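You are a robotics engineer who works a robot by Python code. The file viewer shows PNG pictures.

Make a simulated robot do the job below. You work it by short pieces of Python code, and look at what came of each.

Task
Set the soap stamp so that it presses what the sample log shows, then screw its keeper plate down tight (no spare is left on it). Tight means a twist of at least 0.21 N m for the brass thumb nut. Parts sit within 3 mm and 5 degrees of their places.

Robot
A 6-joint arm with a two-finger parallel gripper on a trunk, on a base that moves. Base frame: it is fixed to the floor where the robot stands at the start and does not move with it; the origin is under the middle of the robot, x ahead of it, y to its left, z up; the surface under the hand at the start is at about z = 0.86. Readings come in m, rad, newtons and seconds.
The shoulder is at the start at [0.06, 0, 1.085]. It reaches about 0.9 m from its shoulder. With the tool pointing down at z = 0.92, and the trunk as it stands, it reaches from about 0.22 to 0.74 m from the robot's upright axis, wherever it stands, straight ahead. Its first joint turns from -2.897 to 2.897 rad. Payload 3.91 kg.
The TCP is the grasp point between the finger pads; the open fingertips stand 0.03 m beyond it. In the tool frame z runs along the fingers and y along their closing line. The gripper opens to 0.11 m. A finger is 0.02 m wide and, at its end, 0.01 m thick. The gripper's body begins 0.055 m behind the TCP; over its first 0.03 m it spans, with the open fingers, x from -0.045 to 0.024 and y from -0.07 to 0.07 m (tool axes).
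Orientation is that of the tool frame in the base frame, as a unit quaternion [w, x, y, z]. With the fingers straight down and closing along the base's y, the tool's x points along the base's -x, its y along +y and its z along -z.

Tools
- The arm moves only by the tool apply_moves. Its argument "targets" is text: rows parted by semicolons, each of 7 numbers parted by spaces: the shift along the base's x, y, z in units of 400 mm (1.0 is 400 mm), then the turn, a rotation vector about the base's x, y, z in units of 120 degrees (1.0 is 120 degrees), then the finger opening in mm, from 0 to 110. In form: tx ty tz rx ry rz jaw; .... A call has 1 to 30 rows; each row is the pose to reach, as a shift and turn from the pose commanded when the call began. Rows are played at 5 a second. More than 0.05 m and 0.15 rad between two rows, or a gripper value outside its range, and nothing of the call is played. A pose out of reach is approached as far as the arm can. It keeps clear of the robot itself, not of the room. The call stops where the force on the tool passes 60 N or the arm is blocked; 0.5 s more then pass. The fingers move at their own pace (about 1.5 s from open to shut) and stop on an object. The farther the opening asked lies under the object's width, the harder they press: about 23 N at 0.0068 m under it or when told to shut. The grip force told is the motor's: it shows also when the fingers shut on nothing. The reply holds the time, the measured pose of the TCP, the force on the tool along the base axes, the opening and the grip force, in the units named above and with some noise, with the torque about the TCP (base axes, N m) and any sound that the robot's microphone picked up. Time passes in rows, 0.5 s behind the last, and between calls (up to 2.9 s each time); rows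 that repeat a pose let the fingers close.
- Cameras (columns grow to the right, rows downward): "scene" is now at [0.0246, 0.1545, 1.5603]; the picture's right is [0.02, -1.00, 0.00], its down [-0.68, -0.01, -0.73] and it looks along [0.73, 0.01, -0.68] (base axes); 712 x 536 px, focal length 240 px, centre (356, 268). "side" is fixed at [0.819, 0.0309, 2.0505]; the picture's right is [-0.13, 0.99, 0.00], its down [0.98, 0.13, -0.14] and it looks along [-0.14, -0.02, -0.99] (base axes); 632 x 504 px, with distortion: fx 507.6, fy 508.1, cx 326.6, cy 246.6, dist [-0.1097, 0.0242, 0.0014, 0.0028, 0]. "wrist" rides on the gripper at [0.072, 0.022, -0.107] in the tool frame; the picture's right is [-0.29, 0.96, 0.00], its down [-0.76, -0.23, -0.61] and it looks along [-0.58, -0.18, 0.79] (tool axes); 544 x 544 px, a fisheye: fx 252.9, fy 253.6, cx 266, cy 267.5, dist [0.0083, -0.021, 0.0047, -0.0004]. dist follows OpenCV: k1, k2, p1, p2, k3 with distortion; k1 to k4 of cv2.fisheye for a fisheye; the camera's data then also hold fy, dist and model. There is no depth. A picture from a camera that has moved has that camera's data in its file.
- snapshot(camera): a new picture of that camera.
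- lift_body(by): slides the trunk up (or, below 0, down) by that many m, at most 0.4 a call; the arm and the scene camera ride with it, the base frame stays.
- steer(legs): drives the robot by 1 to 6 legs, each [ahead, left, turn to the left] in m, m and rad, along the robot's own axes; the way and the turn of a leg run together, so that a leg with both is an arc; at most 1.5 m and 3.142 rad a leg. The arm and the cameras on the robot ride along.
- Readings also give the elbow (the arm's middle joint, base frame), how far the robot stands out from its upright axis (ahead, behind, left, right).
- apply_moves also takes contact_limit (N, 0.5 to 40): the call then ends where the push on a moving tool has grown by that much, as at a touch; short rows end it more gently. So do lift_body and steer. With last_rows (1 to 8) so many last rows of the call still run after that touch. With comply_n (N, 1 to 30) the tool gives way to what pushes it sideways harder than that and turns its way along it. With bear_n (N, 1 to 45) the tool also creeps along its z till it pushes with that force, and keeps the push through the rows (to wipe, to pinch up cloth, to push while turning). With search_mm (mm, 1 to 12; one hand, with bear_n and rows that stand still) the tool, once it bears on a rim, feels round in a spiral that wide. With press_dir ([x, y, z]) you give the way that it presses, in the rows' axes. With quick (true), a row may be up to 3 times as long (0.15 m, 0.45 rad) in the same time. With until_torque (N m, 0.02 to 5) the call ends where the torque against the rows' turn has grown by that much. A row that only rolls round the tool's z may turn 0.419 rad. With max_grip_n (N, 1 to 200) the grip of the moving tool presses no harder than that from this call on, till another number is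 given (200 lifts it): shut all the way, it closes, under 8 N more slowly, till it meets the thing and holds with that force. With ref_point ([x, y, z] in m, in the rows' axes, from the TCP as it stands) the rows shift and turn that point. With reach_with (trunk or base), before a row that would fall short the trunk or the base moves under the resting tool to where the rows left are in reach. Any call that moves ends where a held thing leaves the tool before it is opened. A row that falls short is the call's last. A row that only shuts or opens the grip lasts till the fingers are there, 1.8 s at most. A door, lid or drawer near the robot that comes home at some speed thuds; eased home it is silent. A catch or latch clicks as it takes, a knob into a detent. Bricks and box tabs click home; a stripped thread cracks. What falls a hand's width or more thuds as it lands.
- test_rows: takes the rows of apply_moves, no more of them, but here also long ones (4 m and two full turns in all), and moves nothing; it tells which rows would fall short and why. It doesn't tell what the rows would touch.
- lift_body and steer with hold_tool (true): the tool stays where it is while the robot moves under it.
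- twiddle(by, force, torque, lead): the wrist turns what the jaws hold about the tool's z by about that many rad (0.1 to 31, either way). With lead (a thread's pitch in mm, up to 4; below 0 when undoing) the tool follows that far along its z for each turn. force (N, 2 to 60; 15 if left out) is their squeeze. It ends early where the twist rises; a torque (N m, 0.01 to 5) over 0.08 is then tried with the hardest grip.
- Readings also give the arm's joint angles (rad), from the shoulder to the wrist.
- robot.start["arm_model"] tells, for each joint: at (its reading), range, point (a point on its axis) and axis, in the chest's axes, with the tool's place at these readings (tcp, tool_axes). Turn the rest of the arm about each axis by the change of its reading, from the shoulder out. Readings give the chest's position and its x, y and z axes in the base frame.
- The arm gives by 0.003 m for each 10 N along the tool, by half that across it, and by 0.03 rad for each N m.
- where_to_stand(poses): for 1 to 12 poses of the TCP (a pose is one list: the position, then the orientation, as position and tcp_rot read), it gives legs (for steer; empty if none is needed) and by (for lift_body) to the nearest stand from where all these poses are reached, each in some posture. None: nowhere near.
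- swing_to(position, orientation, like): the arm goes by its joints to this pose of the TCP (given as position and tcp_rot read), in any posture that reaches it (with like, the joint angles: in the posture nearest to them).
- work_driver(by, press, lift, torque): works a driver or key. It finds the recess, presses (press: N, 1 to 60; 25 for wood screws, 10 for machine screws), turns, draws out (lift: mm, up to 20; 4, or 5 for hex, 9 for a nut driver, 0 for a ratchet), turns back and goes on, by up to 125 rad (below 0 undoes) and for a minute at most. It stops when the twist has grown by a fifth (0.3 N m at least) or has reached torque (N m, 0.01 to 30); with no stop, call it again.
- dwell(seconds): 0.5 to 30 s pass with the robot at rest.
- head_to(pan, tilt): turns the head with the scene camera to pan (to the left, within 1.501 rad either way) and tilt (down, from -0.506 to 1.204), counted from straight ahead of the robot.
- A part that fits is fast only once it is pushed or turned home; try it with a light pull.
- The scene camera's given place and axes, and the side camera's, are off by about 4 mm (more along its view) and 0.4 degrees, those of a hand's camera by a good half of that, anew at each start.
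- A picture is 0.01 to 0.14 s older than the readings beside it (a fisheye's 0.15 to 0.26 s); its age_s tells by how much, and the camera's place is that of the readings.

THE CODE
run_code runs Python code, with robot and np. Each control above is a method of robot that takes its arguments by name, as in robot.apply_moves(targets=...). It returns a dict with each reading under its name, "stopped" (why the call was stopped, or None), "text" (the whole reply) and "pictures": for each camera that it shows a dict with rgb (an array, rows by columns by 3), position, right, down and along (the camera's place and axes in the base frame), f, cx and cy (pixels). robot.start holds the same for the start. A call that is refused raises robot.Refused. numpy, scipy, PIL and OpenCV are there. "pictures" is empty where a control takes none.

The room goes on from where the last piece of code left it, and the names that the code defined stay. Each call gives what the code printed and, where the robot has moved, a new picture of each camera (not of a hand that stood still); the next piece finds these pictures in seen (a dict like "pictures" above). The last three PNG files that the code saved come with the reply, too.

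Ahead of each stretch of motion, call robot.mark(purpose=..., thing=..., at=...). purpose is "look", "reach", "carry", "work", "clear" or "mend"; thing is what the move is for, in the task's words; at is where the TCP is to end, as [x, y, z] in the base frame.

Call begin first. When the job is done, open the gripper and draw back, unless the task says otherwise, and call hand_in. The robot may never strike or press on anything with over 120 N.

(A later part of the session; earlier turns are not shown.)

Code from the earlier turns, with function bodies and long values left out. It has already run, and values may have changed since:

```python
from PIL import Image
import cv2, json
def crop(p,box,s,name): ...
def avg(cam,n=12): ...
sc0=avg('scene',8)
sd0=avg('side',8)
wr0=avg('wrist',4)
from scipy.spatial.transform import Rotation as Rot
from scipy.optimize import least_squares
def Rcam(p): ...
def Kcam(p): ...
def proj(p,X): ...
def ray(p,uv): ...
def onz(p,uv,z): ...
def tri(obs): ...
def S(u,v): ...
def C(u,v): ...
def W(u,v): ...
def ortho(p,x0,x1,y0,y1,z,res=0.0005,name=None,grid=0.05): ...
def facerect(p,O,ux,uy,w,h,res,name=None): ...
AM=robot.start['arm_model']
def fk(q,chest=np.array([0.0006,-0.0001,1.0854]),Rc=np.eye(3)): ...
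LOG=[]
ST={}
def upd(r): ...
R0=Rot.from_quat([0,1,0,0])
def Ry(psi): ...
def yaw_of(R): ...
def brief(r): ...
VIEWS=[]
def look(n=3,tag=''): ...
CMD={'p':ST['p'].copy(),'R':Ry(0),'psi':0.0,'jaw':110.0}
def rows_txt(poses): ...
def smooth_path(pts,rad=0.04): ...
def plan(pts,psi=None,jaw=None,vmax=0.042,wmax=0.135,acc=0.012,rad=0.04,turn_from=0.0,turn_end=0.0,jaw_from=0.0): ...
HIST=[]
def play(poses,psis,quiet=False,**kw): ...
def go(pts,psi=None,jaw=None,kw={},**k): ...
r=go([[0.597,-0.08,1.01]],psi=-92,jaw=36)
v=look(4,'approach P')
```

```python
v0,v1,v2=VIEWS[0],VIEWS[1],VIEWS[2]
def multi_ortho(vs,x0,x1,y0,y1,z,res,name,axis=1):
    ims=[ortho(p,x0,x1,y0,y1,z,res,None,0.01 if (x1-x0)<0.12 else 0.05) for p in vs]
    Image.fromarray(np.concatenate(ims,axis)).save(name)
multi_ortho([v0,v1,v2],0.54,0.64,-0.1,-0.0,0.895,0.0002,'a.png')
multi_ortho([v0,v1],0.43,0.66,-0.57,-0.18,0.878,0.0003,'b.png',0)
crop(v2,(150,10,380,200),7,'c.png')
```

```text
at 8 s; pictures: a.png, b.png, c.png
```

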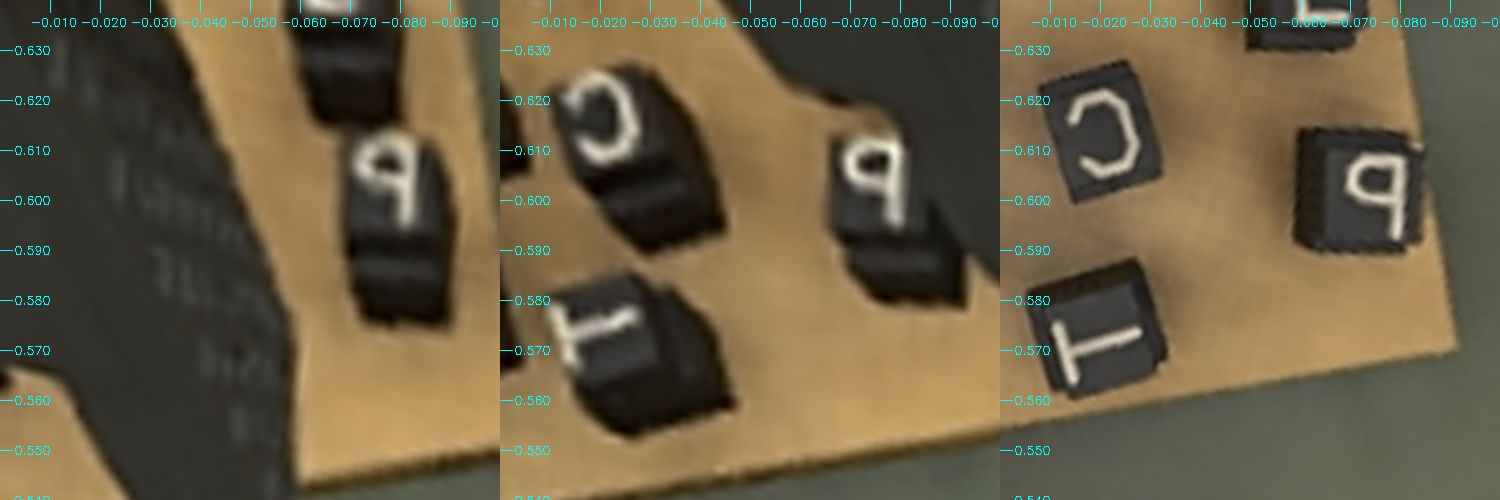

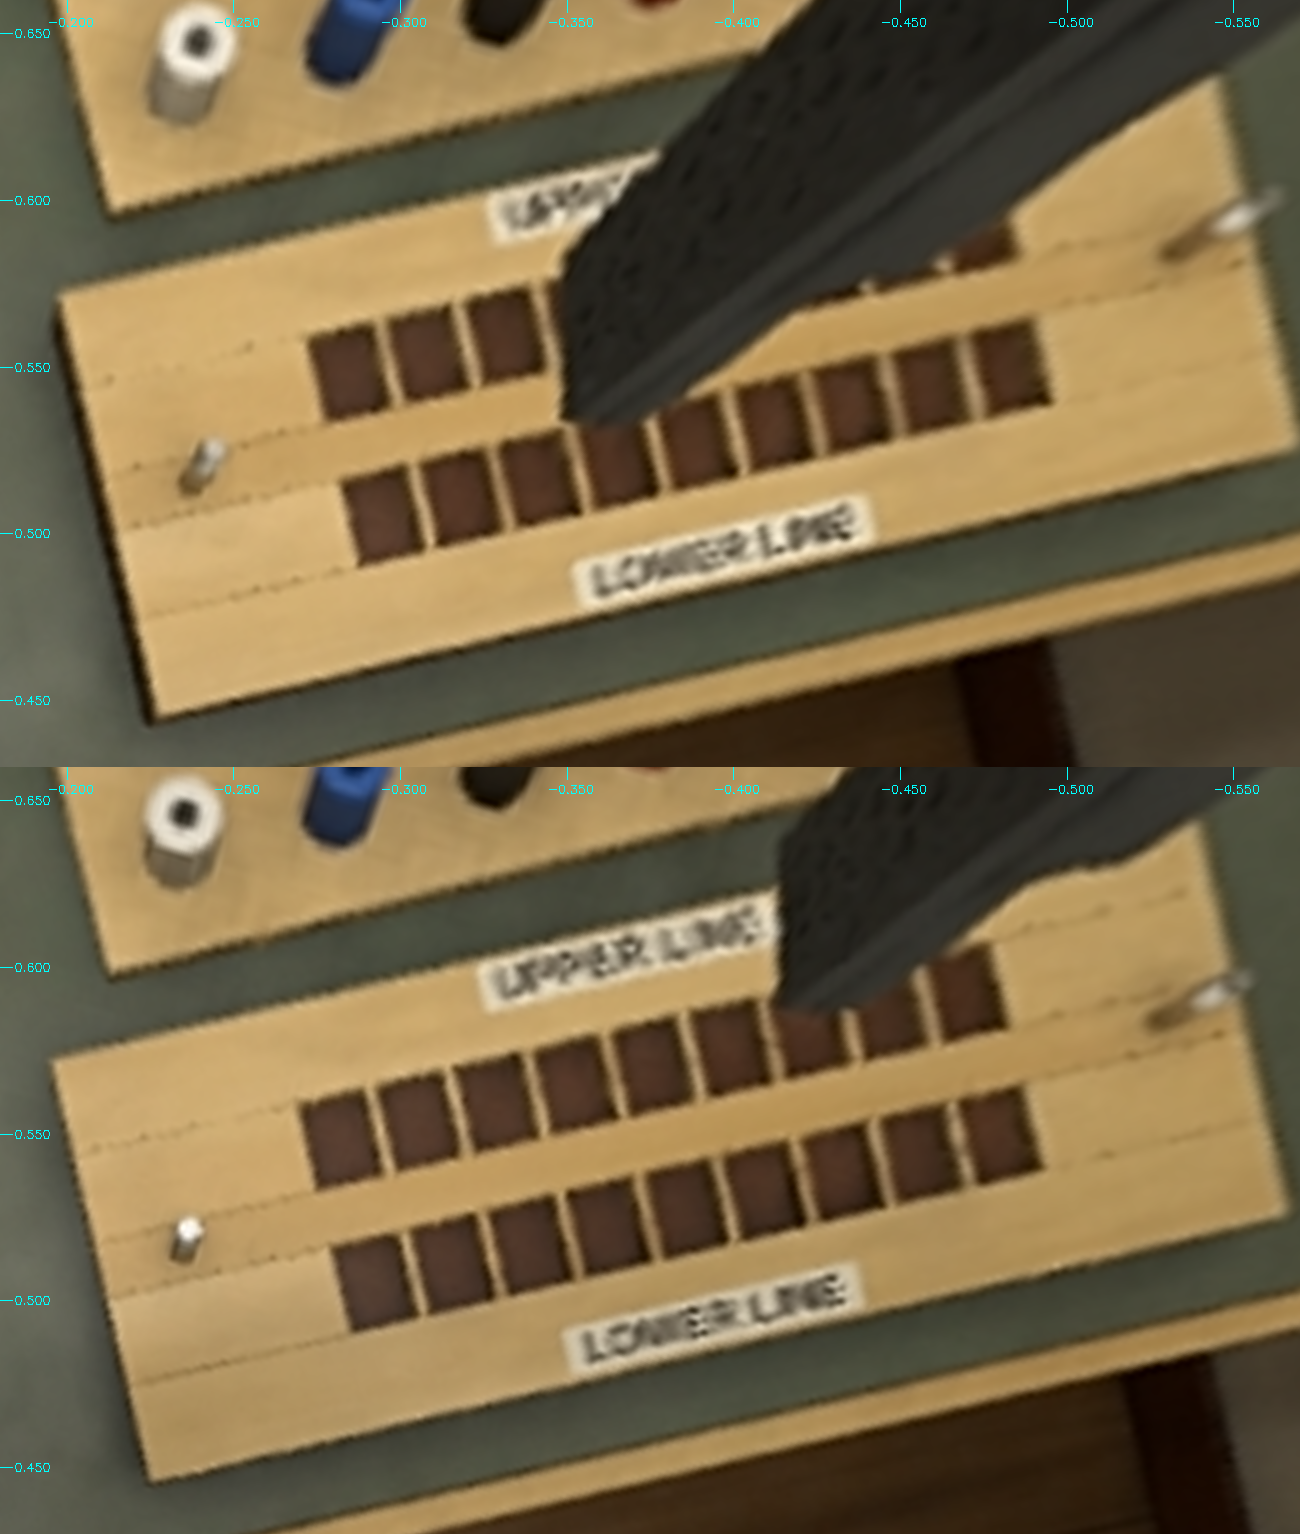

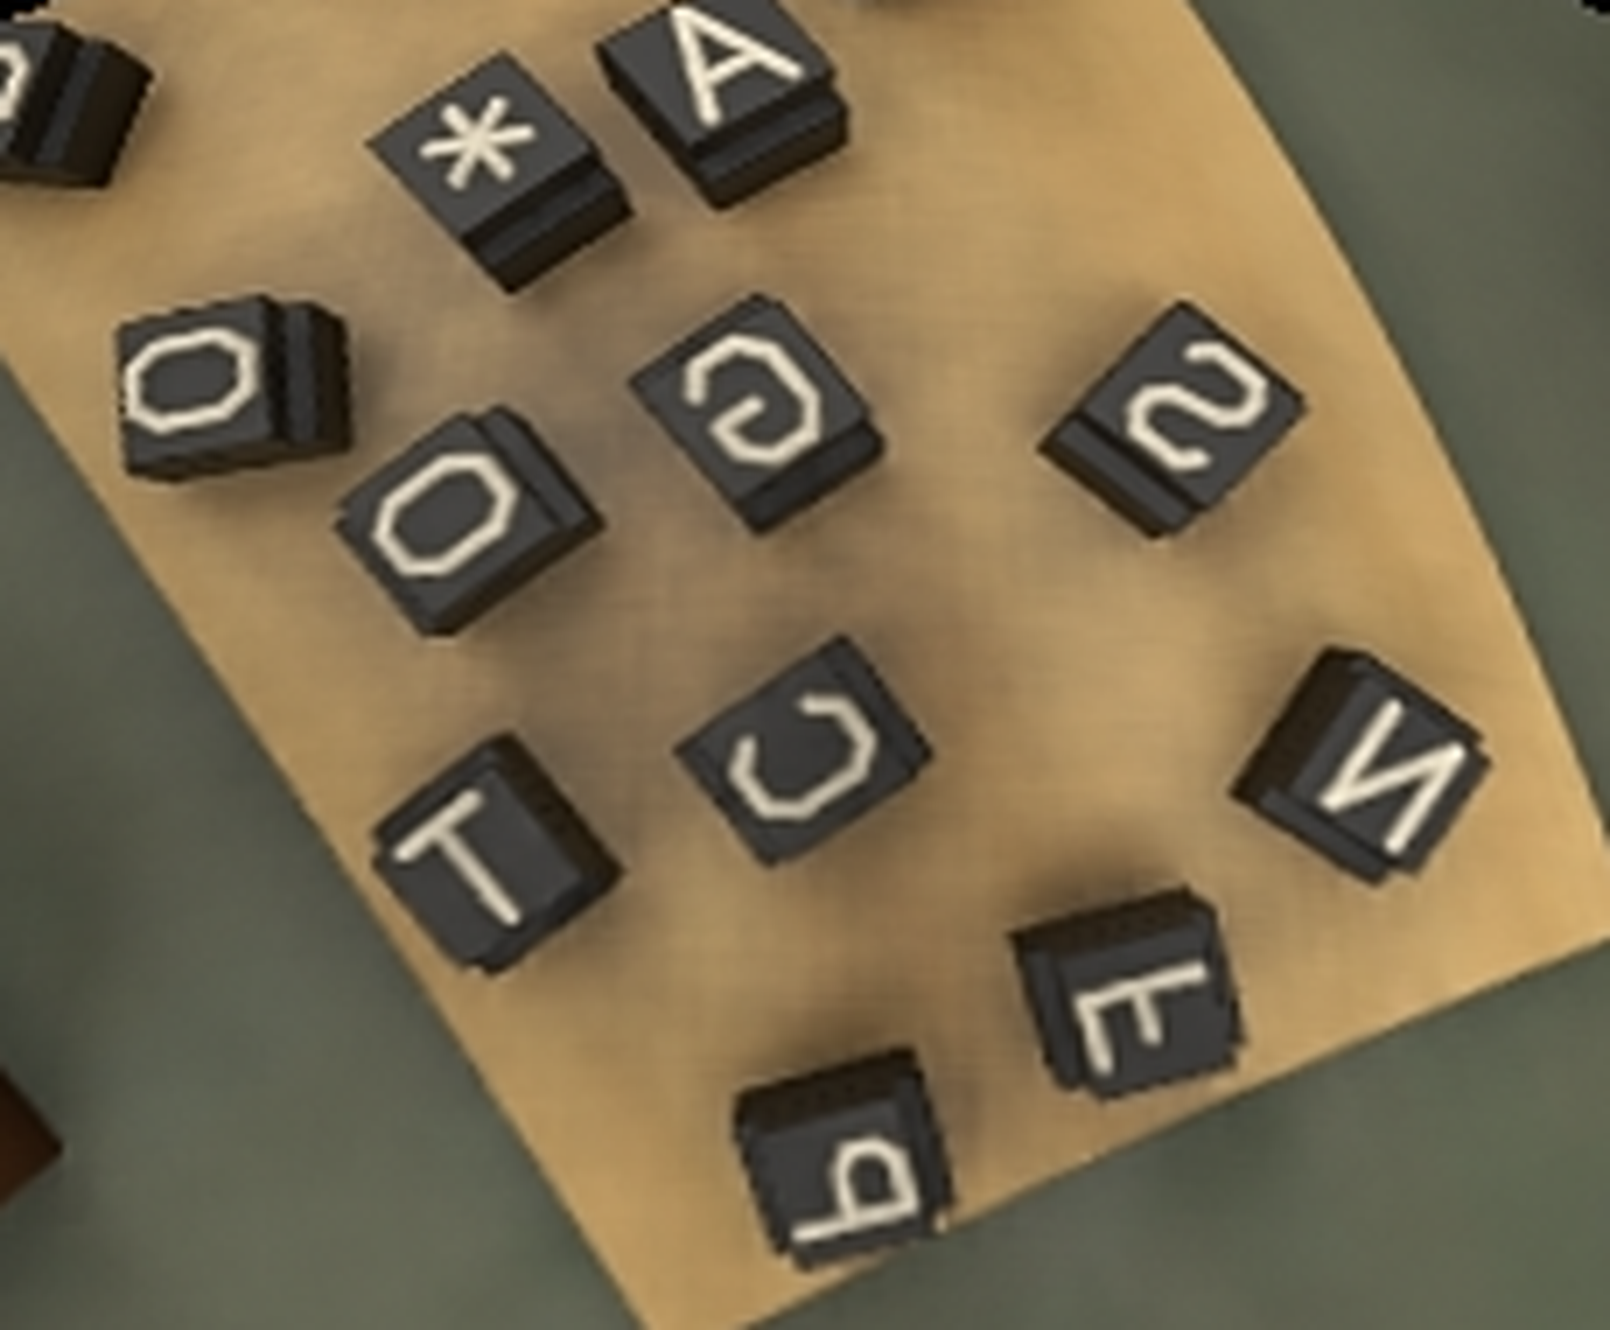

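```python
def toolcam(v):
    q=dict(v); Ri=v['tR'].inv(); q['position']=Ri.apply(v['position']-v['tp'])
    for k in('right','down','along'): q[k]=Ri.apply(v[k])
    return q
for v in VIEWS:
    t=toolcam(v); print(t['position'],t['right'],t['down'],t['along'])
TC=toolcam(v2)
def tcam(v):
    q=dict(v)
    for k in('position','right','down','along'): q[k]=TC[k]
    return q
ims=[]
for v in (v0,v2):
    im=facerect(tcam(v),np.array([0.01,-0.08,-0.04]),np.array([0,1.,0]),np.array([0,0,1.]),0.16,0.08,0.0001)
    im=np.clip(255*(im/255.)**0.6,0,255).astype(np.uint8)
    for y in np.arange(-0.08,0.08,0.01):
        c=int(round((y+0.08)/0.0001)); cv2.line(im,(c,0),(c,800),(0,255,255) if abs(y)<1e-6 else (0,120,120),1); cv2.putText(im,'%d'%round(y*1e3),(c+2,14),0,.45,(0,255,255),1)
    for z in np.arange(-0.04,0.04,0.01):
        c=int(round((z+0.04)/0.0001)); cv2.line(im,(0,c),(1600,c),(0,120,120),1); cv2.putText(im,'%d'%round(z*1e3),(2,c-2),0,.45,(0,255,255),1)
    ims.append(im)
Image.fromarray(ims[0]).save('a.png'); Image.fromarray(ims[1]).save('b.png')
```

```text
[ 0.0722  0.0216 -0.1068] [-0.2911  0.9567  0.0014] [-0.7595 -0.2302 -0.6084] [-0.5817 -0.1782  0.7937]
[ 0.0716  0.0242 -0.1057] [-0.2908  0.9568 -0.0003] [-0.7596 -0.2311 -0.6079] [-0.5817 -0.1766  0.794 ]
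[ 0.0721  0.0221 -0.1069] [-0.2893  0.9572  0.0003] [-0.7601 -0.2296 -0.6079] [-0.5819 -0.1761  0.794 ]
at 8 s; pictures: a.png, b.png
```

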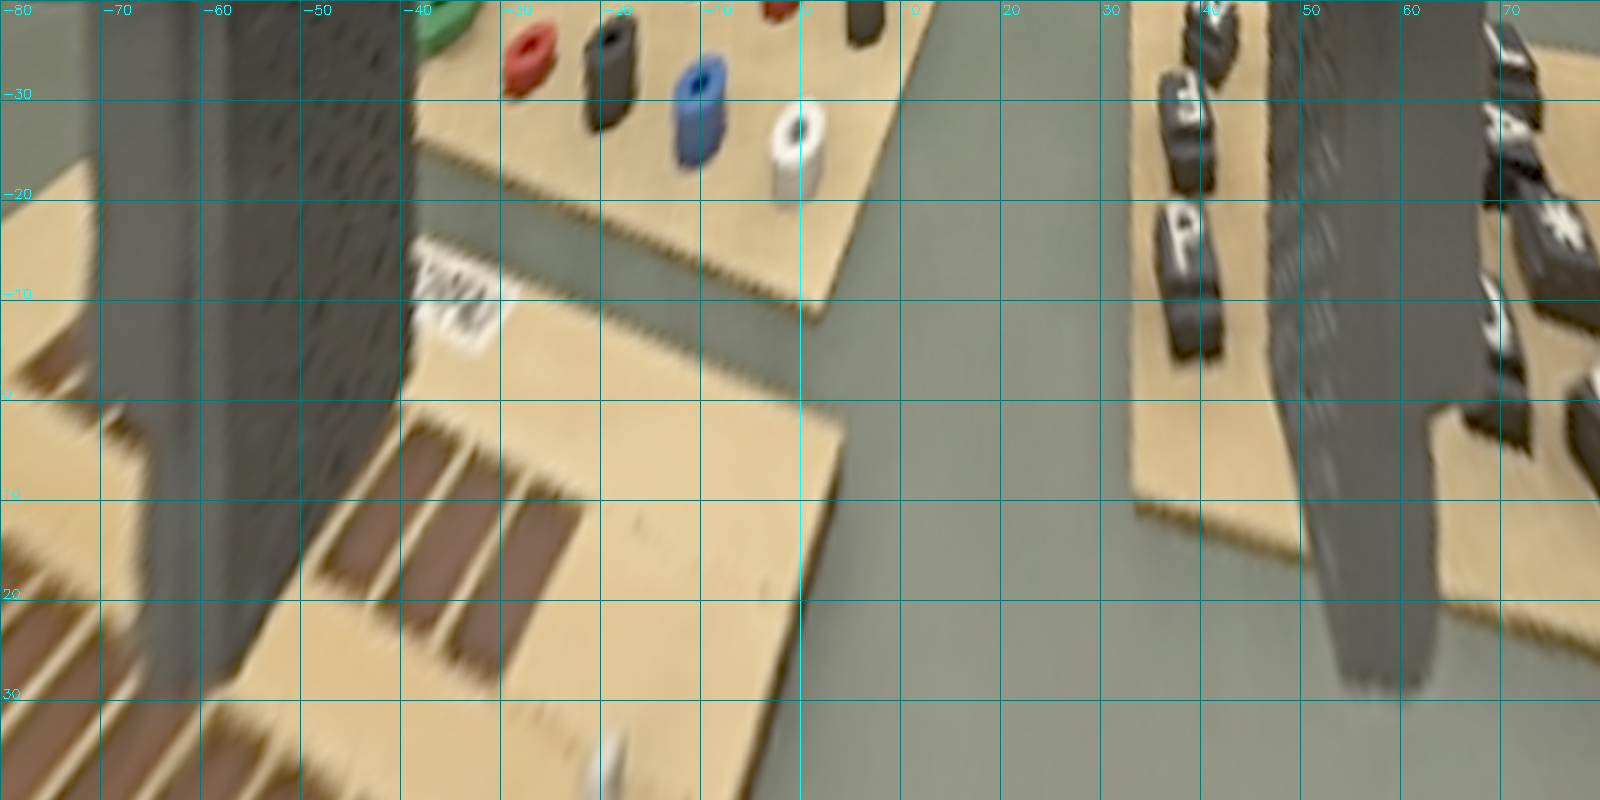

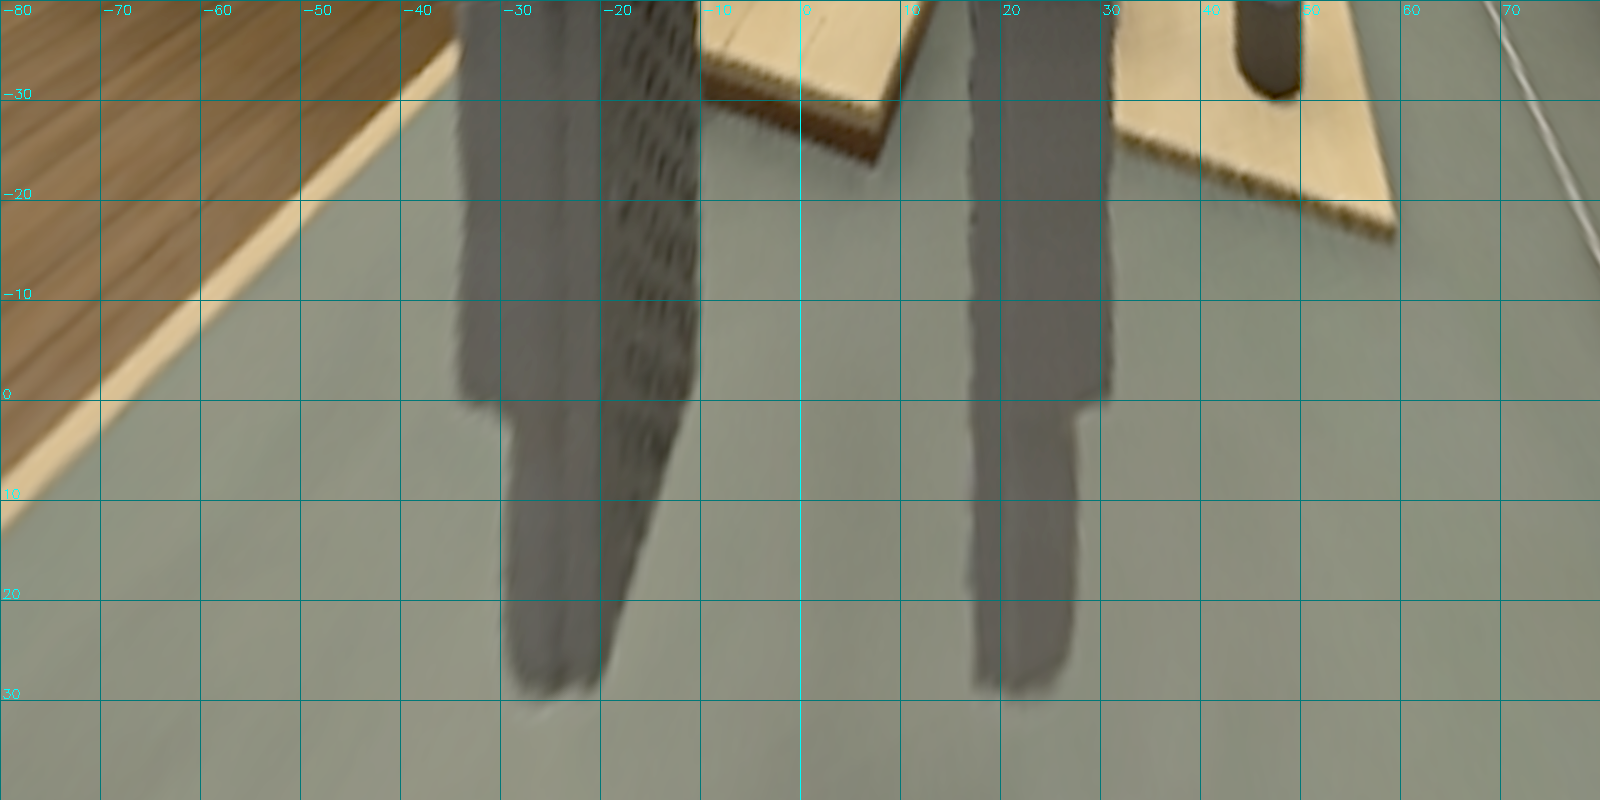

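```python
from scipy.ndimage import map_coordinates, gaussian_filter
def lum(v):
    if 'L' not in v:
        f=v.get('flt',v['rgb'].astype(float)); v['L']=f@[.4,.5,.1]
    return v['L']
def setpose(v,pos,Rm):
    q=dict(v); q['position']=np.array(pos); q['right'],q['down'],q['along']=Rm[:,0],Rm[:,1],Rm[:,2]; return q
def nudge(v,d):
    return setpose(v,v['position']+d[:3],Rot.from_rotvec(d[3:6]).as_matrix()@Rcam(v))
def raybox(o,D,c,Rm,h):
    ol=(o-c)@Rm; Dl=D@Rm; Dl=np.where(np.abs(Dl)<1e-12,1e-12,Dl)
    t1=(-h-ol)/Dl; t2=(h-ol)/Dl; tn=np.minimum(t1,t2); tf=np.maximum(t1,t2)
    t=tn.max(1); ok=(t<tf.min(1))&(t>0); return np.where(ok,t,np.inf),tn.argmax(1)
def cast(o,D,boxes):
    T=np.full(len(D),np.inf); I=np.full(len(D),-1); F=np.full(len(D),-1)
    for k,(c,Rm,h) in enumerate(boxes):
        t,f=raybox(o,D,c,Rm,h); m=t<T; T[m]=t[m]; I[m]=k; F[m]=f[m]
    return T,I,F
def Rup(th): return Rot.from_euler('z',th-90,degrees=True).as_matrix()
DIM=np.array([0.020,0.026,0.019,0.014,0.024])  # w, base length, neck length, shoulder height, top height
def tile_boxes(o,Rm,D):
    return [(o+Rm@[0,0,D[3]/2],Rm,np.array([D[0]/2,D[1]/2,D[3]/2])),(o+Rm@[0,0,(D[3]+D[4])/2],Rm,np.array([D[0]/2,D[2]/2,(D[4]-D[3])/2]))]
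def _unit_edges(n=7):
    P=[];Tn=[]
    for ax in range(3):
        o=[a for a in range(3) if a!=ax]
        for s1 in(-1,1):
            for s2 in(-1,1):
                for t in np.linspace(-.72,.72,n):
                    p=np.zeros(3); p[ax]=t; p[o[0]]=s1; p[o[1]]=s2; P.append(p); Tn.append(np.eye(3)[ax])
    return np.array(P),np.array(Tn)
UE,UT=_unit_edges()
def tile_pts(o,Rm,D):
    return np.concatenate([c+(UE*h)@R_.T for c,R_,h in tile_boxes(o,Rm,D)]), np.concatenate([UT@Rm.T]*2)
HE={'p':TC['position'].copy()+[0,0.0011,0],'R':Rcam(TC)}
def tool_of(v):
    Rt=Rcam(v)@HE['R'].T; return v['position']-Rt@HE['p'],Rt
def hand_boxes(v,grow=0.0012):
    if 'w' not in v: return []
    p,Rt=tool_of(v); w=v['w']; B=[]
    for s in(-1,1):
        B.append((p+Rt@[0,s*(w/2+.005),0.015],Rt,np.array([.01,.005,.015])+grow))
        B.append((p+Rt@[0,s*(w/2+.007),-0.028],Rt,np.array([.01,.007,.028])+grow))
    B.append((p+Rt@[-.0105,0,-0.07],Rt,np.array([.0345,.07,.015])+grow))
    return B
def edge_search(v,uv,nrm,pol,rng,minc=12,img=None):
    L=lum(v) if img is None else img; s=np.arange(-rng-1.5,rng+1.51,0.25)
    tg=np.stack([-nrm[:,1],nrm[:,0]],1); pr=0
    for a in(-.7,0,.7):
        Q=uv[:,None,:]+s[None,:,None]*nrm[:,None,:]+a*tg[:,None,:]
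        pr=pr+map_coordinates(L,[Q[...,1],Q[...,0]],order=1,mode='nearest')/3
    g=(pr[:,6:]-pr[:,:-6])*pol[:,None]; sg=s[3:-3]
    gw=g*np.exp(-.5*(sg/(rng*1.2))**2); k=np.clip(gw.argmax(1),3,len(sg)-4); ar=np.arange(len(k))
    idx=k[:,None]+np.arange(-3,4); gg=np.clip(g[ar[:,None],idx]-0.45*g[ar,k][:,None],0,None)+1e-9
    d=(gg*sg[idx]).sum(1)/gg.sum(1); c=g[ar,k]
    return d,c,(c>minc)&(np.abs(d)<rng)
def normals(v,P,Tn):
    uv=proj(v,P); t=proj(v,P+Tn*1e-4)-uv; ln=np.linalg.norm(t,axis=1); t/=ln[:,None]+1e-12
    return uv,np.stack([-t[:,1],t[:,0]],1),ln
def inimg(v,uv):
    h,w=v['rgb'].shape[:2]; ok=(uv[:,0]>4)&(uv[:,0]<w-5)&(uv[:,1]>4)&(uv[:,1]<h-5)
    if v.get('model')=='fisheye': ok&=np.hypot(uv[:,0]-266,uv[:,1]-267.5)<268
    return ok
def tile_meas(v,o,Rm,D,others,rng,inner=True):
    P,Tn=tile_pts(o,Rm,D); uv,n,ln=normals(v,P,Tn)
    gl=(o+Rm@[0,0,D[4]+0.0032],Rm,np.array([.0062,.0087,.0004]))
    B=tile_boxes(o,Rm,D)+others; ok=inimg(v,uv)&(ln>0.03); pos=v['position']
    T0,I0,F0=cast(pos,ray(v,uv+n*.05),B); T1,I1,F1=cast(pos,ray(v,uv-n*.05),B)
    ok&=np.minimum(T0,T1)>np.linalg.norm(P-pos,axis=1)-0.0012
    def cls(I,F): return np.where(I<0,2,np.where(I>1,-9,np.where(F==2,1,0)))
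    c0,c1=cls(I0,F0),cls(I1,F1); ok&=(c0!=c1)&(c0>=0)&(c1>=0)
    for sgn,c in((1,c0),(-1,c1)):
        for dd in(1.0,2.0):
            T,I,F=cast(pos,ray(v,uv+sgn*n*dd),B+[gl]); cc=cls(I,F)
            ok&=np.where((c==2)|(np.maximum(c0,c1)<2),cc==c,(cc==0)|(cc==1))
    sil=np.maximum(c0,c1)==2
    if not inner: ok&=sil
    d,c,g=edge_search(v,uv,n,np.sign(c0-c1).astype(float),rng,minc=7); ok&=g&np.where(sil,c>15,c<35)
    i=np.where(ok)[0]; return i,uv[i]+n[i]*d[i,None],n[i],np.where(sil[i],1,.6)
TILES={'*a':[.633,.243,95],'Sa':[.602,.229,105],'Pa':[.561,.224,-110],'-':[.655,.190,30],'E':[.598,.180,3],'Oa':[.634,.141,-58],'I':[.598,.138,12],'Aa':[.541,.156,65],'R':[.553,.113,-38],'L':[.665,.093,5],
'Ab':[.633,.069,102],'*b':[.605,.068,104],'Ob':[.563,.054,-18],'Oc':[.585,.023,12],'G':[.622,.024,105],'Sb':[.671,.009,35],'C':[.613,-.021,14],'T':[.572,-.019,102],'N':[.682,-.042,40],'F':[.643,-.064,180],'Pb':[.601,-.075,-2]}
TILES={k:np.array(x,float) for k,x in TILES.items()}; ZM=0.8675
def tpose(t,zm): return np.array([t[0],t[1],zm]),Rup(t[2])
def draw_tiles(v,names,box,s,name,zm=None,D=None,meas=None):
    im=np.array(Image.fromarray(v['rgb']).crop(box).resize(((box[2]-box[0])*s,(box[3]-box[1])*s),Image.BICUBIC))
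    im=np.clip(255*(im/255.)**0.75,0,255).astype(np.uint8)
    for k in names:
        o,Rm=tpose(TILES[k],ZM if zm is None else zm) if isinstance(k,str) else k
        P,_=tile_pts(o,Rm,DIM if D is None else D); T,I,F=cast(v['position'],(P-v['position'])/np.linalg.norm(P-v['position'],axis=1)[:,None],tile_boxes(o,Rm,DIM if D is None else D))
        for u in proj(v,P[T>np.linalg.norm(P-v['position'],axis=1)-0.0003]): cv2.circle(im,tuple(np.round((u-box[:2]+.5)*s-.5).astype(int).tolist()),1,(0,255,255),-1)
    if name: Image.fromarray(im).save(name)
    return im
def ba_tiles(views,names,rngs=(4,3,2,1.5,1.5),fixview=2):
    global ZM,DIM
    nv=len(views); x=np.r_[np.zeros(6*nv),ZM,DIM,np.concatenate([TILES[k]*[1,1,1e-3] for k in names])]
    def unpack(x):
        vs=[nudge(v,x[6*i:6*i+6]) for i,v in enumerate(views)]; y=x[6*nv:]
        return vs,y[0],y[1:6],{k:y[6+3*j:9+3*j]*[1,1,1e3] for j,k in enumerate(names)}
    for rng in rngs:
        vs,zm,D,TT=unpack(x); M=[]; allT=dict(TILES); allT.update(TT)
        for i,v in enumerate(vs):
            for k in names:
                oth=hand_boxes(v)+[b for kk in allT if kk!=k and np.linalg.norm(allT[kk][:2]-TT[k][:2])<0.07 for b in tile_boxes(*tpose(allT[kk],zm),D+[.002,.002,.002,0,.003])]
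                m=tile_meas(v,*tpose(TT[k],zm),D,oth,rng,inner=rng<2.5)
                if len(m[0])>4: M.append((i,k)+m)
        def res(x):
            vs,zm,D,TT=unpack(x); out=[]; PP={k:tile_pts(*tpose(TT[k],zm),D)[0] for k in names}
            for i,k,idx,q,n,w in M: out.append(((proj(vs[i],PP[k][idx])-q)*n).sum(1)*w/0.4)
            for i,v in enumerate(views): out.append(x[6*i:6*i+6]/(np.array([.001]*3+[.002]*3) if 'w' in v else np.array([.005]*3+[.007]*3))*2)
            return np.concatenate(out)
        s=least_squares(res,x,loss='soft_l1',x_scale=1e-3,max_nfev=12); x=s.x; print(rng,len(s.fun),'med',np.median(np.abs(s.fun))*.4)
    vs,ZM,DIM,TT=unpack(x); TILES.update(TT); print('nudges',x[:6*nv].reshape(-1,6)*1e3,'ZM',ZM,'DIM',DIM*1e3); return vs
for v in VIEWS: lum(v)
vs=ba_tiles([v0,v1,v2],['Ab','*b','Ob','Oc','G','Sb','C','T','N','F','Pb','R'])
for k in TILES: print(k,TILES[k])
draw_tiles(vs[2],list(TILES),(150,10,380,200),7,'a.png'); draw_tiles(vs[1],list(TILES),(350,130,520,240),8,'b.png');
```

```text
4 864 med 0.15578503987572018
3 871 med 0.09860082625940564
2 1007 med 0.088713552892578
1.5 1011 med 0.0856843508467481
1.5 1011 med 0.08601830338594035
nudges [[-0.0488  1.503  -0.1694  0.4656  0.1579  0.6615]
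 [-0.5506 -0.     -0.0434 -0.5864  0.3567  0.1804]
 [ 0.7663 -1.5026  0.223   0.0683 -0.5434  0.0621]] ZM 0.8703890286115117 DIM [19.5405 25.4283 18.5994 17.725  26.4876]
*a [ 0.633  0.243 95.   ]
Sa [  0.602   0.229 105.   ]
Pa [   0.561    0.224 -110.   ]
- [ 0.655  0.19  30.   ]
E [0.598 0.18  3.   ]
Oa [  0.634   0.141 -58.   ]
I [ 0.598  0.138 12.   ]
Aa [ 0.541  0.156 65.   ]
R [  0.553    0.11   -38.5927]
L [0.665 0.093 5.   ]
Ab [  0.6345   0.068  104.1421]
*b [  0.6058   0.0667 106.2084]
Ob [  0.5642   0.0524 -17.5504]
Oc [ 0.5859  0.0218 15.7151]
G [  0.6237   0.0222 107.5882]
Sb [ 0.6715  0.0076 33.77  ]
C [ 0.6145 -0.0218 17.376 ]
T [  0.573   -0.0214 106.4733]
N [ 0.6821 -0.0425 42.8379]
F [  0.6446  -0.065  179.7889]
Pb [ 0.6018 -0.0758 -1.2489]
at 8 s; pictures: a.png, b.png
```

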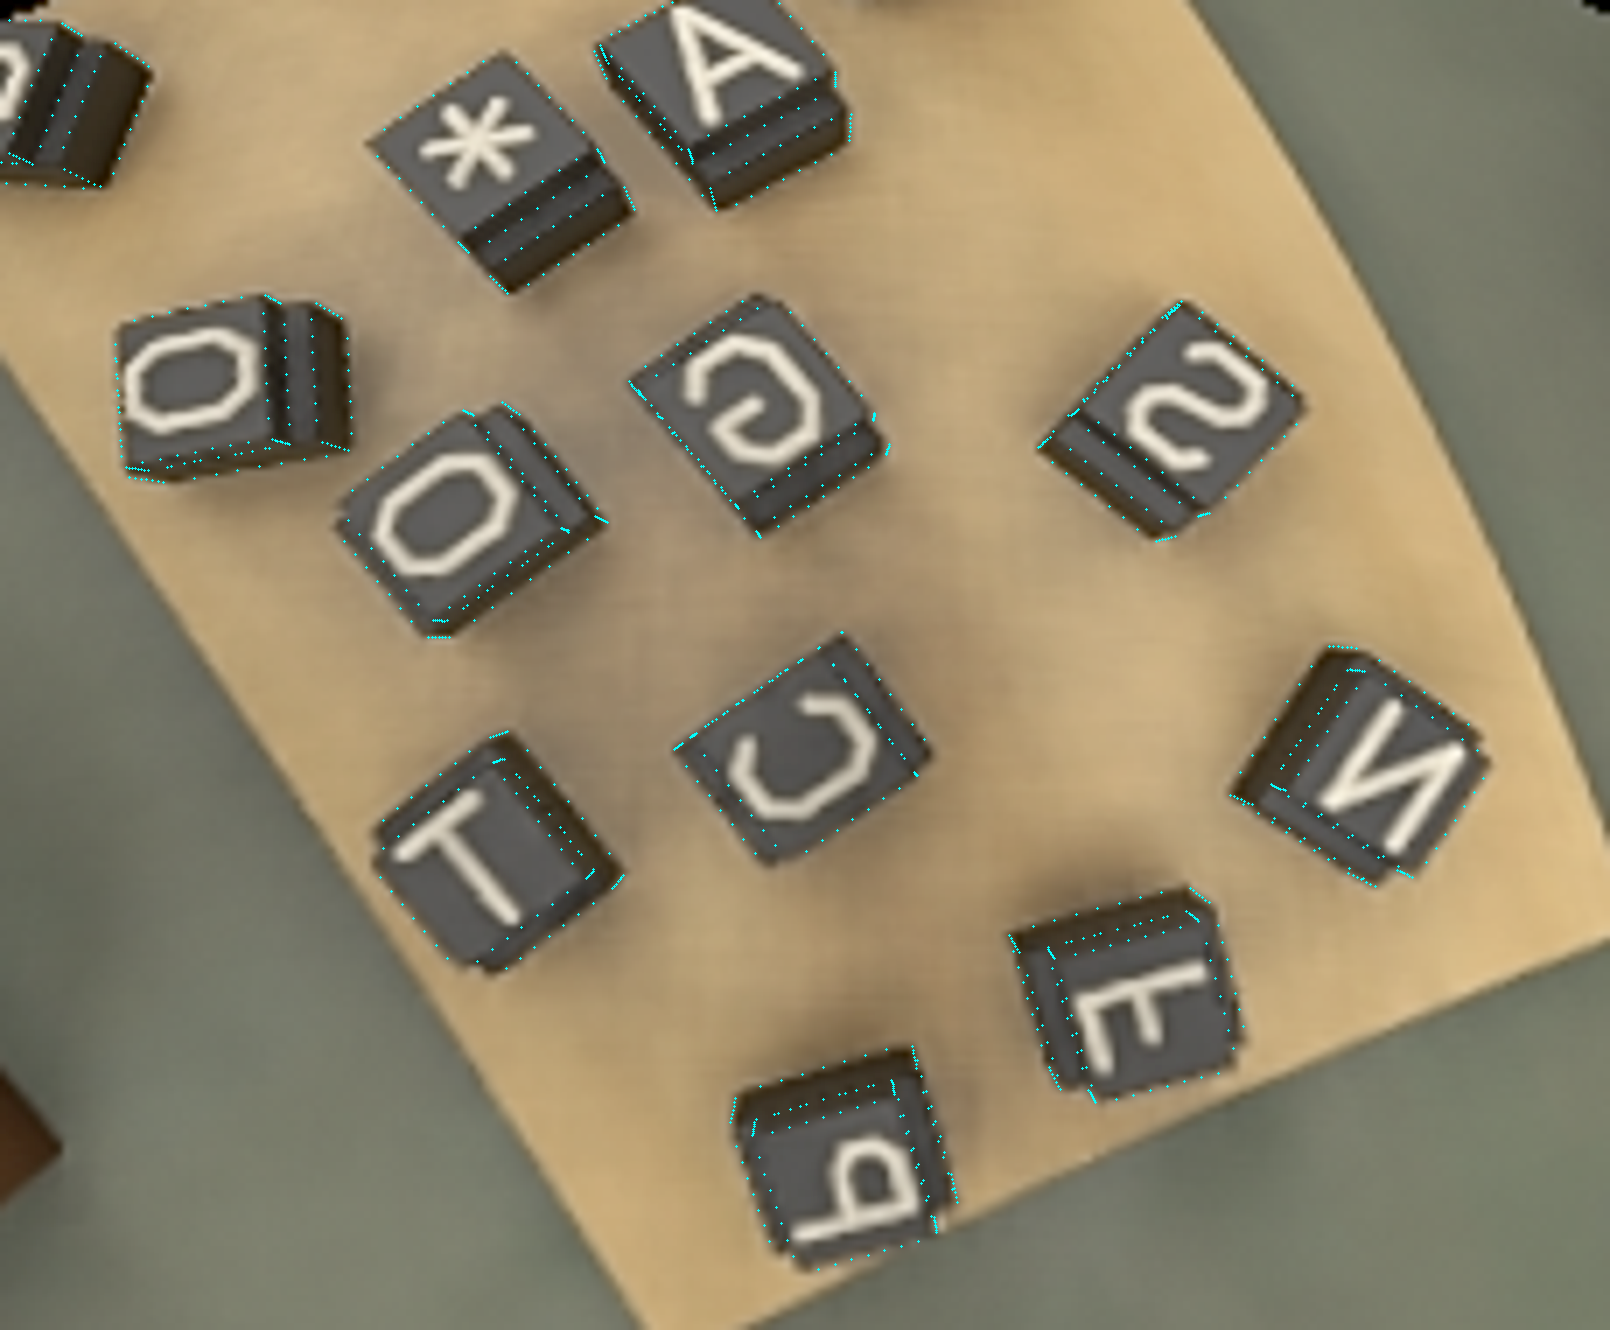

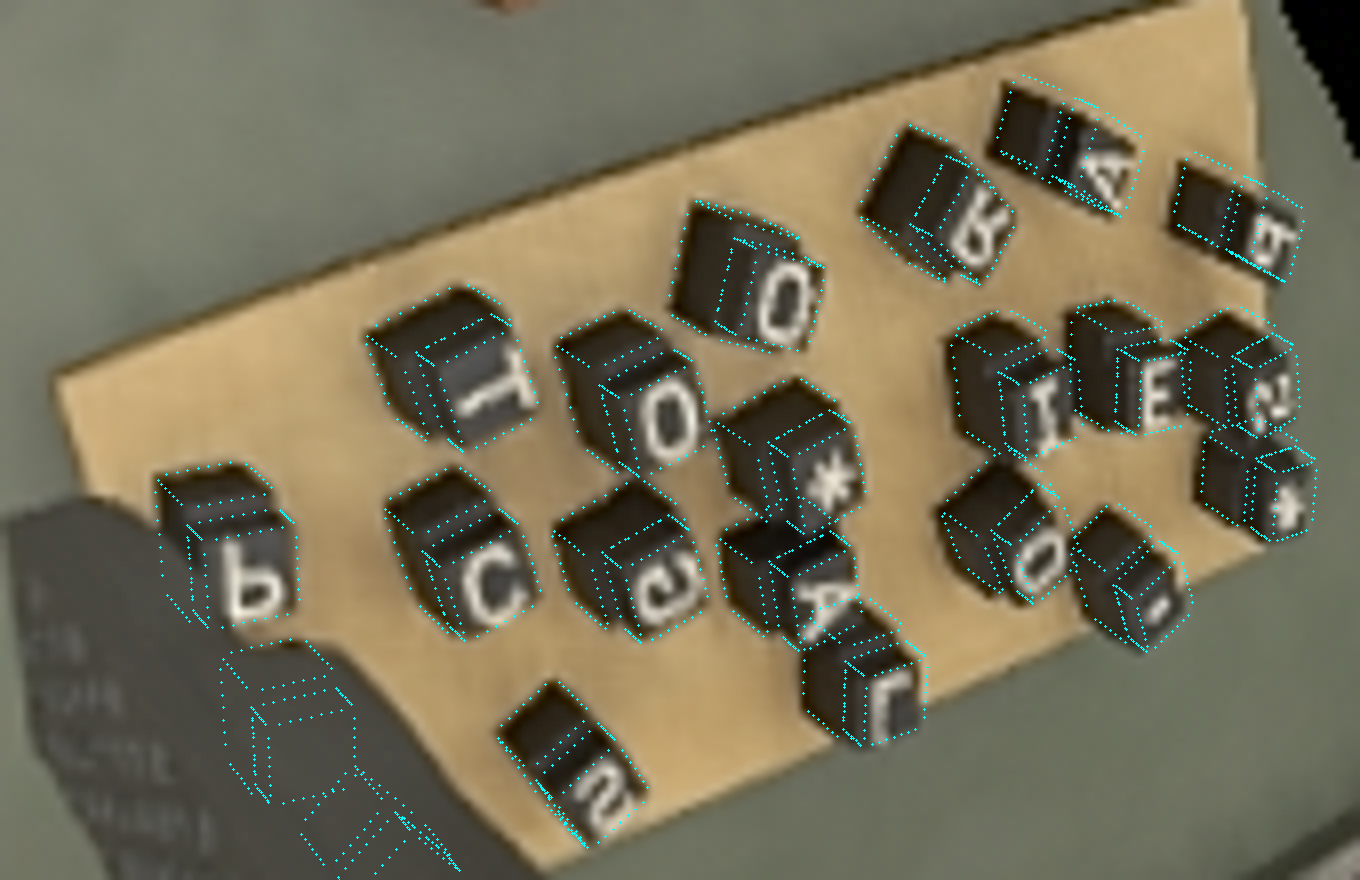

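```python
r=go([[0.6025,-0.076,0.952]],psi=-91.3,jaw=30)
v=look(4,'hover Pb'); t=toolcam(v); print(t['position'],t['right'],t['down'],t['along']); v3=v
def finger_boxes(w,F):
    t1,t2,hx,zs=F; B=[]
    for s in(-1,1):
        B.append((np.array([0,s*(w/2+t1/2),(0.03+zs)/2]),np.eye(3),np.array([hx,t1/2,(0.03-zs)/2])))
        B.append((np.array([0,s*(w/2+t2/2),(zs-0.05)/2]),np.eye(3),np.array([hx,t2/2,(zs+0.05)/2])))
    return B
UE2,UT2=_unit_edges(15)
def boxpts(B,U=UE2,T_=UT2): return np.concatenate([c+(U*h)@R_.T for c,R_,h in B]),np.concatenate([T_@R_.T for c,R_,h in B])
def sil_meas(v,B,others,rng,minc=12,pol=1,U=UE2,T_=UT2):
    P,Tn=boxpts(B,U,T_); uv,n,ln=normals(v,P,Tn); pos=v['position']; ok=inimg(v,uv)&(ln>0.03); BB=B+others
    I0=cast(pos,ray(v,uv+n*.05),BB)[1]; I1=cast(pos,ray(v,uv-n*.05),BB)[1]
    ok&=((I0<0)!=(I1<0))&(np.maximum(I0,I1)<len(B)); sg=np.where(I0<0,1.,-1.)
    ok&=cast(pos,ray(v,uv+n*sg[:,None]*2.5),BB)[1]<0
    d,c,g=edge_search(v,uv,n,sg*pol,rng,minc=minc); i=np.where(ok&g)[0]; return i,uv[i]+n[i]*d[i,None],n[i]
def fit_fingers(views,sig=np.array([.003]*3+[.004]*3)):
    x=np.r_[np.zeros(6),.0102,.014,.01,0.0]; body=[(np.array([-.0105,0,-0.07]),np.eye(3),np.array([.038,.08,.02]))]
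    for rng in(4,3,2,1.5):
        M=[sil_meas(nudge(tcam(v),x[:6]),finger_boxes(v['w'],x[6:]),body,rng,15) for v in views]
        def res(x):
            o=[((proj(nudge(tcam(v),x[:6]),boxpts(finger_boxes(v['w'],x[6:]))[0][m[0]])-m[1])*m[2]).sum(1)/0.5 for v,m in zip(views,M)]
            return np.concatenate(o+[x[:6]/sig,[(x[8]-.01)/.0002]])
        s=least_squares(res,x,loss='soft_l1',x_scale=1e-3); x=s.x
    print(len(s.fun),np.median(np.abs(s.fun))*.5,x*1e3); print('sd',np.sqrt(np.diag(np.linalg.inv(s.jac.T@s.jac)))*1e3); return x,M
xf,M=fit_fingers(VIEWS)
ims=[]
for vv,m in zip(VIEWS[1:],M[1:]):
    box=(110,170,450,340); s=4; im=np.array(Image.fromarray(vv['rgb']).crop(box).resize((340*s,170*s),Image.BICUBIC))
    for u in proj(nudge(tcam(vv),xf[:6]),boxpts(finger_boxes(vv['w'],xf[6:]))[0][m[0]]): cv2.circle(im,tuple(np.round((u-box[:2]+.5)*s-.5).astype(int).tolist()),1,(0,255,255),-1)
    ims.append(im)
Image.fromarray(np.concatenate([ims[0],ims[2]])).save('a.png')
vs=ba_tiles([v0,v1,v2,v3],['Ab','*b','Ob','Oc','G','Sb','C','T','N','F','Pb','R'])
print(TILES['Pb']); draw_tiles(vs[3],list(TILES),(130,20,400,260),6,'b.png');
```

```text
t 8.9 p [0.6022, -0.0763, 0.951] yaw -91.30 lean [-0.   -0.16] F [0.1, -0.2, -0.7] T [0.0, 0.0, -0.03] w 0.0299 gf 0.1 stop None
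  >> joints allow a turn about the tool's z of: [1.396, -4.538]
  rows 4 meas-cmd mm [-0.3 -0.3 -1. ] q [0.017, 0.752, 0.0, 1.417, -0.003, 0.97, 1.576]
[ 0.0734  0.0221 -0.1071] [-0.2885  0.9575  0.0003] [-0.7605 -0.229  -0.6077] [-0.5818 -0.1756  0.7942]
522 0.33461701572113633 [-0.7099  0.5251  2.8852 -3.5489 -4.8538 -2.1153  9.9099 14.3095  9.3555  2.8798]
sd [0.3566 0.1648 0.2916 1.0288 2.9592 0.7276 0.0752 0.0846 0.051  0.2084]
4 1139 med 0.11438650869597161
3 1240 med 0.09304303155983794
2 1527 med 0.09373783025404717
1.5 1515 med 0.09113387517747476
1.5 1518 med 0.09004280094208134
nudges [[-0.3665  2.3794 -0.1536  0.3973  0.5194  1.0281]
 [-0.992   0.4682 -0.0616 -0.0911  0.4306  0.5882]
 [ 0.4954 -0.4869  0.0636  0.3194 -0.6896  0.2716]
 [ 0.6239 -1.8266  0.1514 -0.1679 -0.1536 -0.2113]] ZM 0.8698386875315958 DIM [19.5621 25.4271 18.6409 18.0451 26.6518]
[ 0.6017 -0.0748 -1.4937]
at 9 s; pictures: scene, wrist, side, a.png, b.png
```

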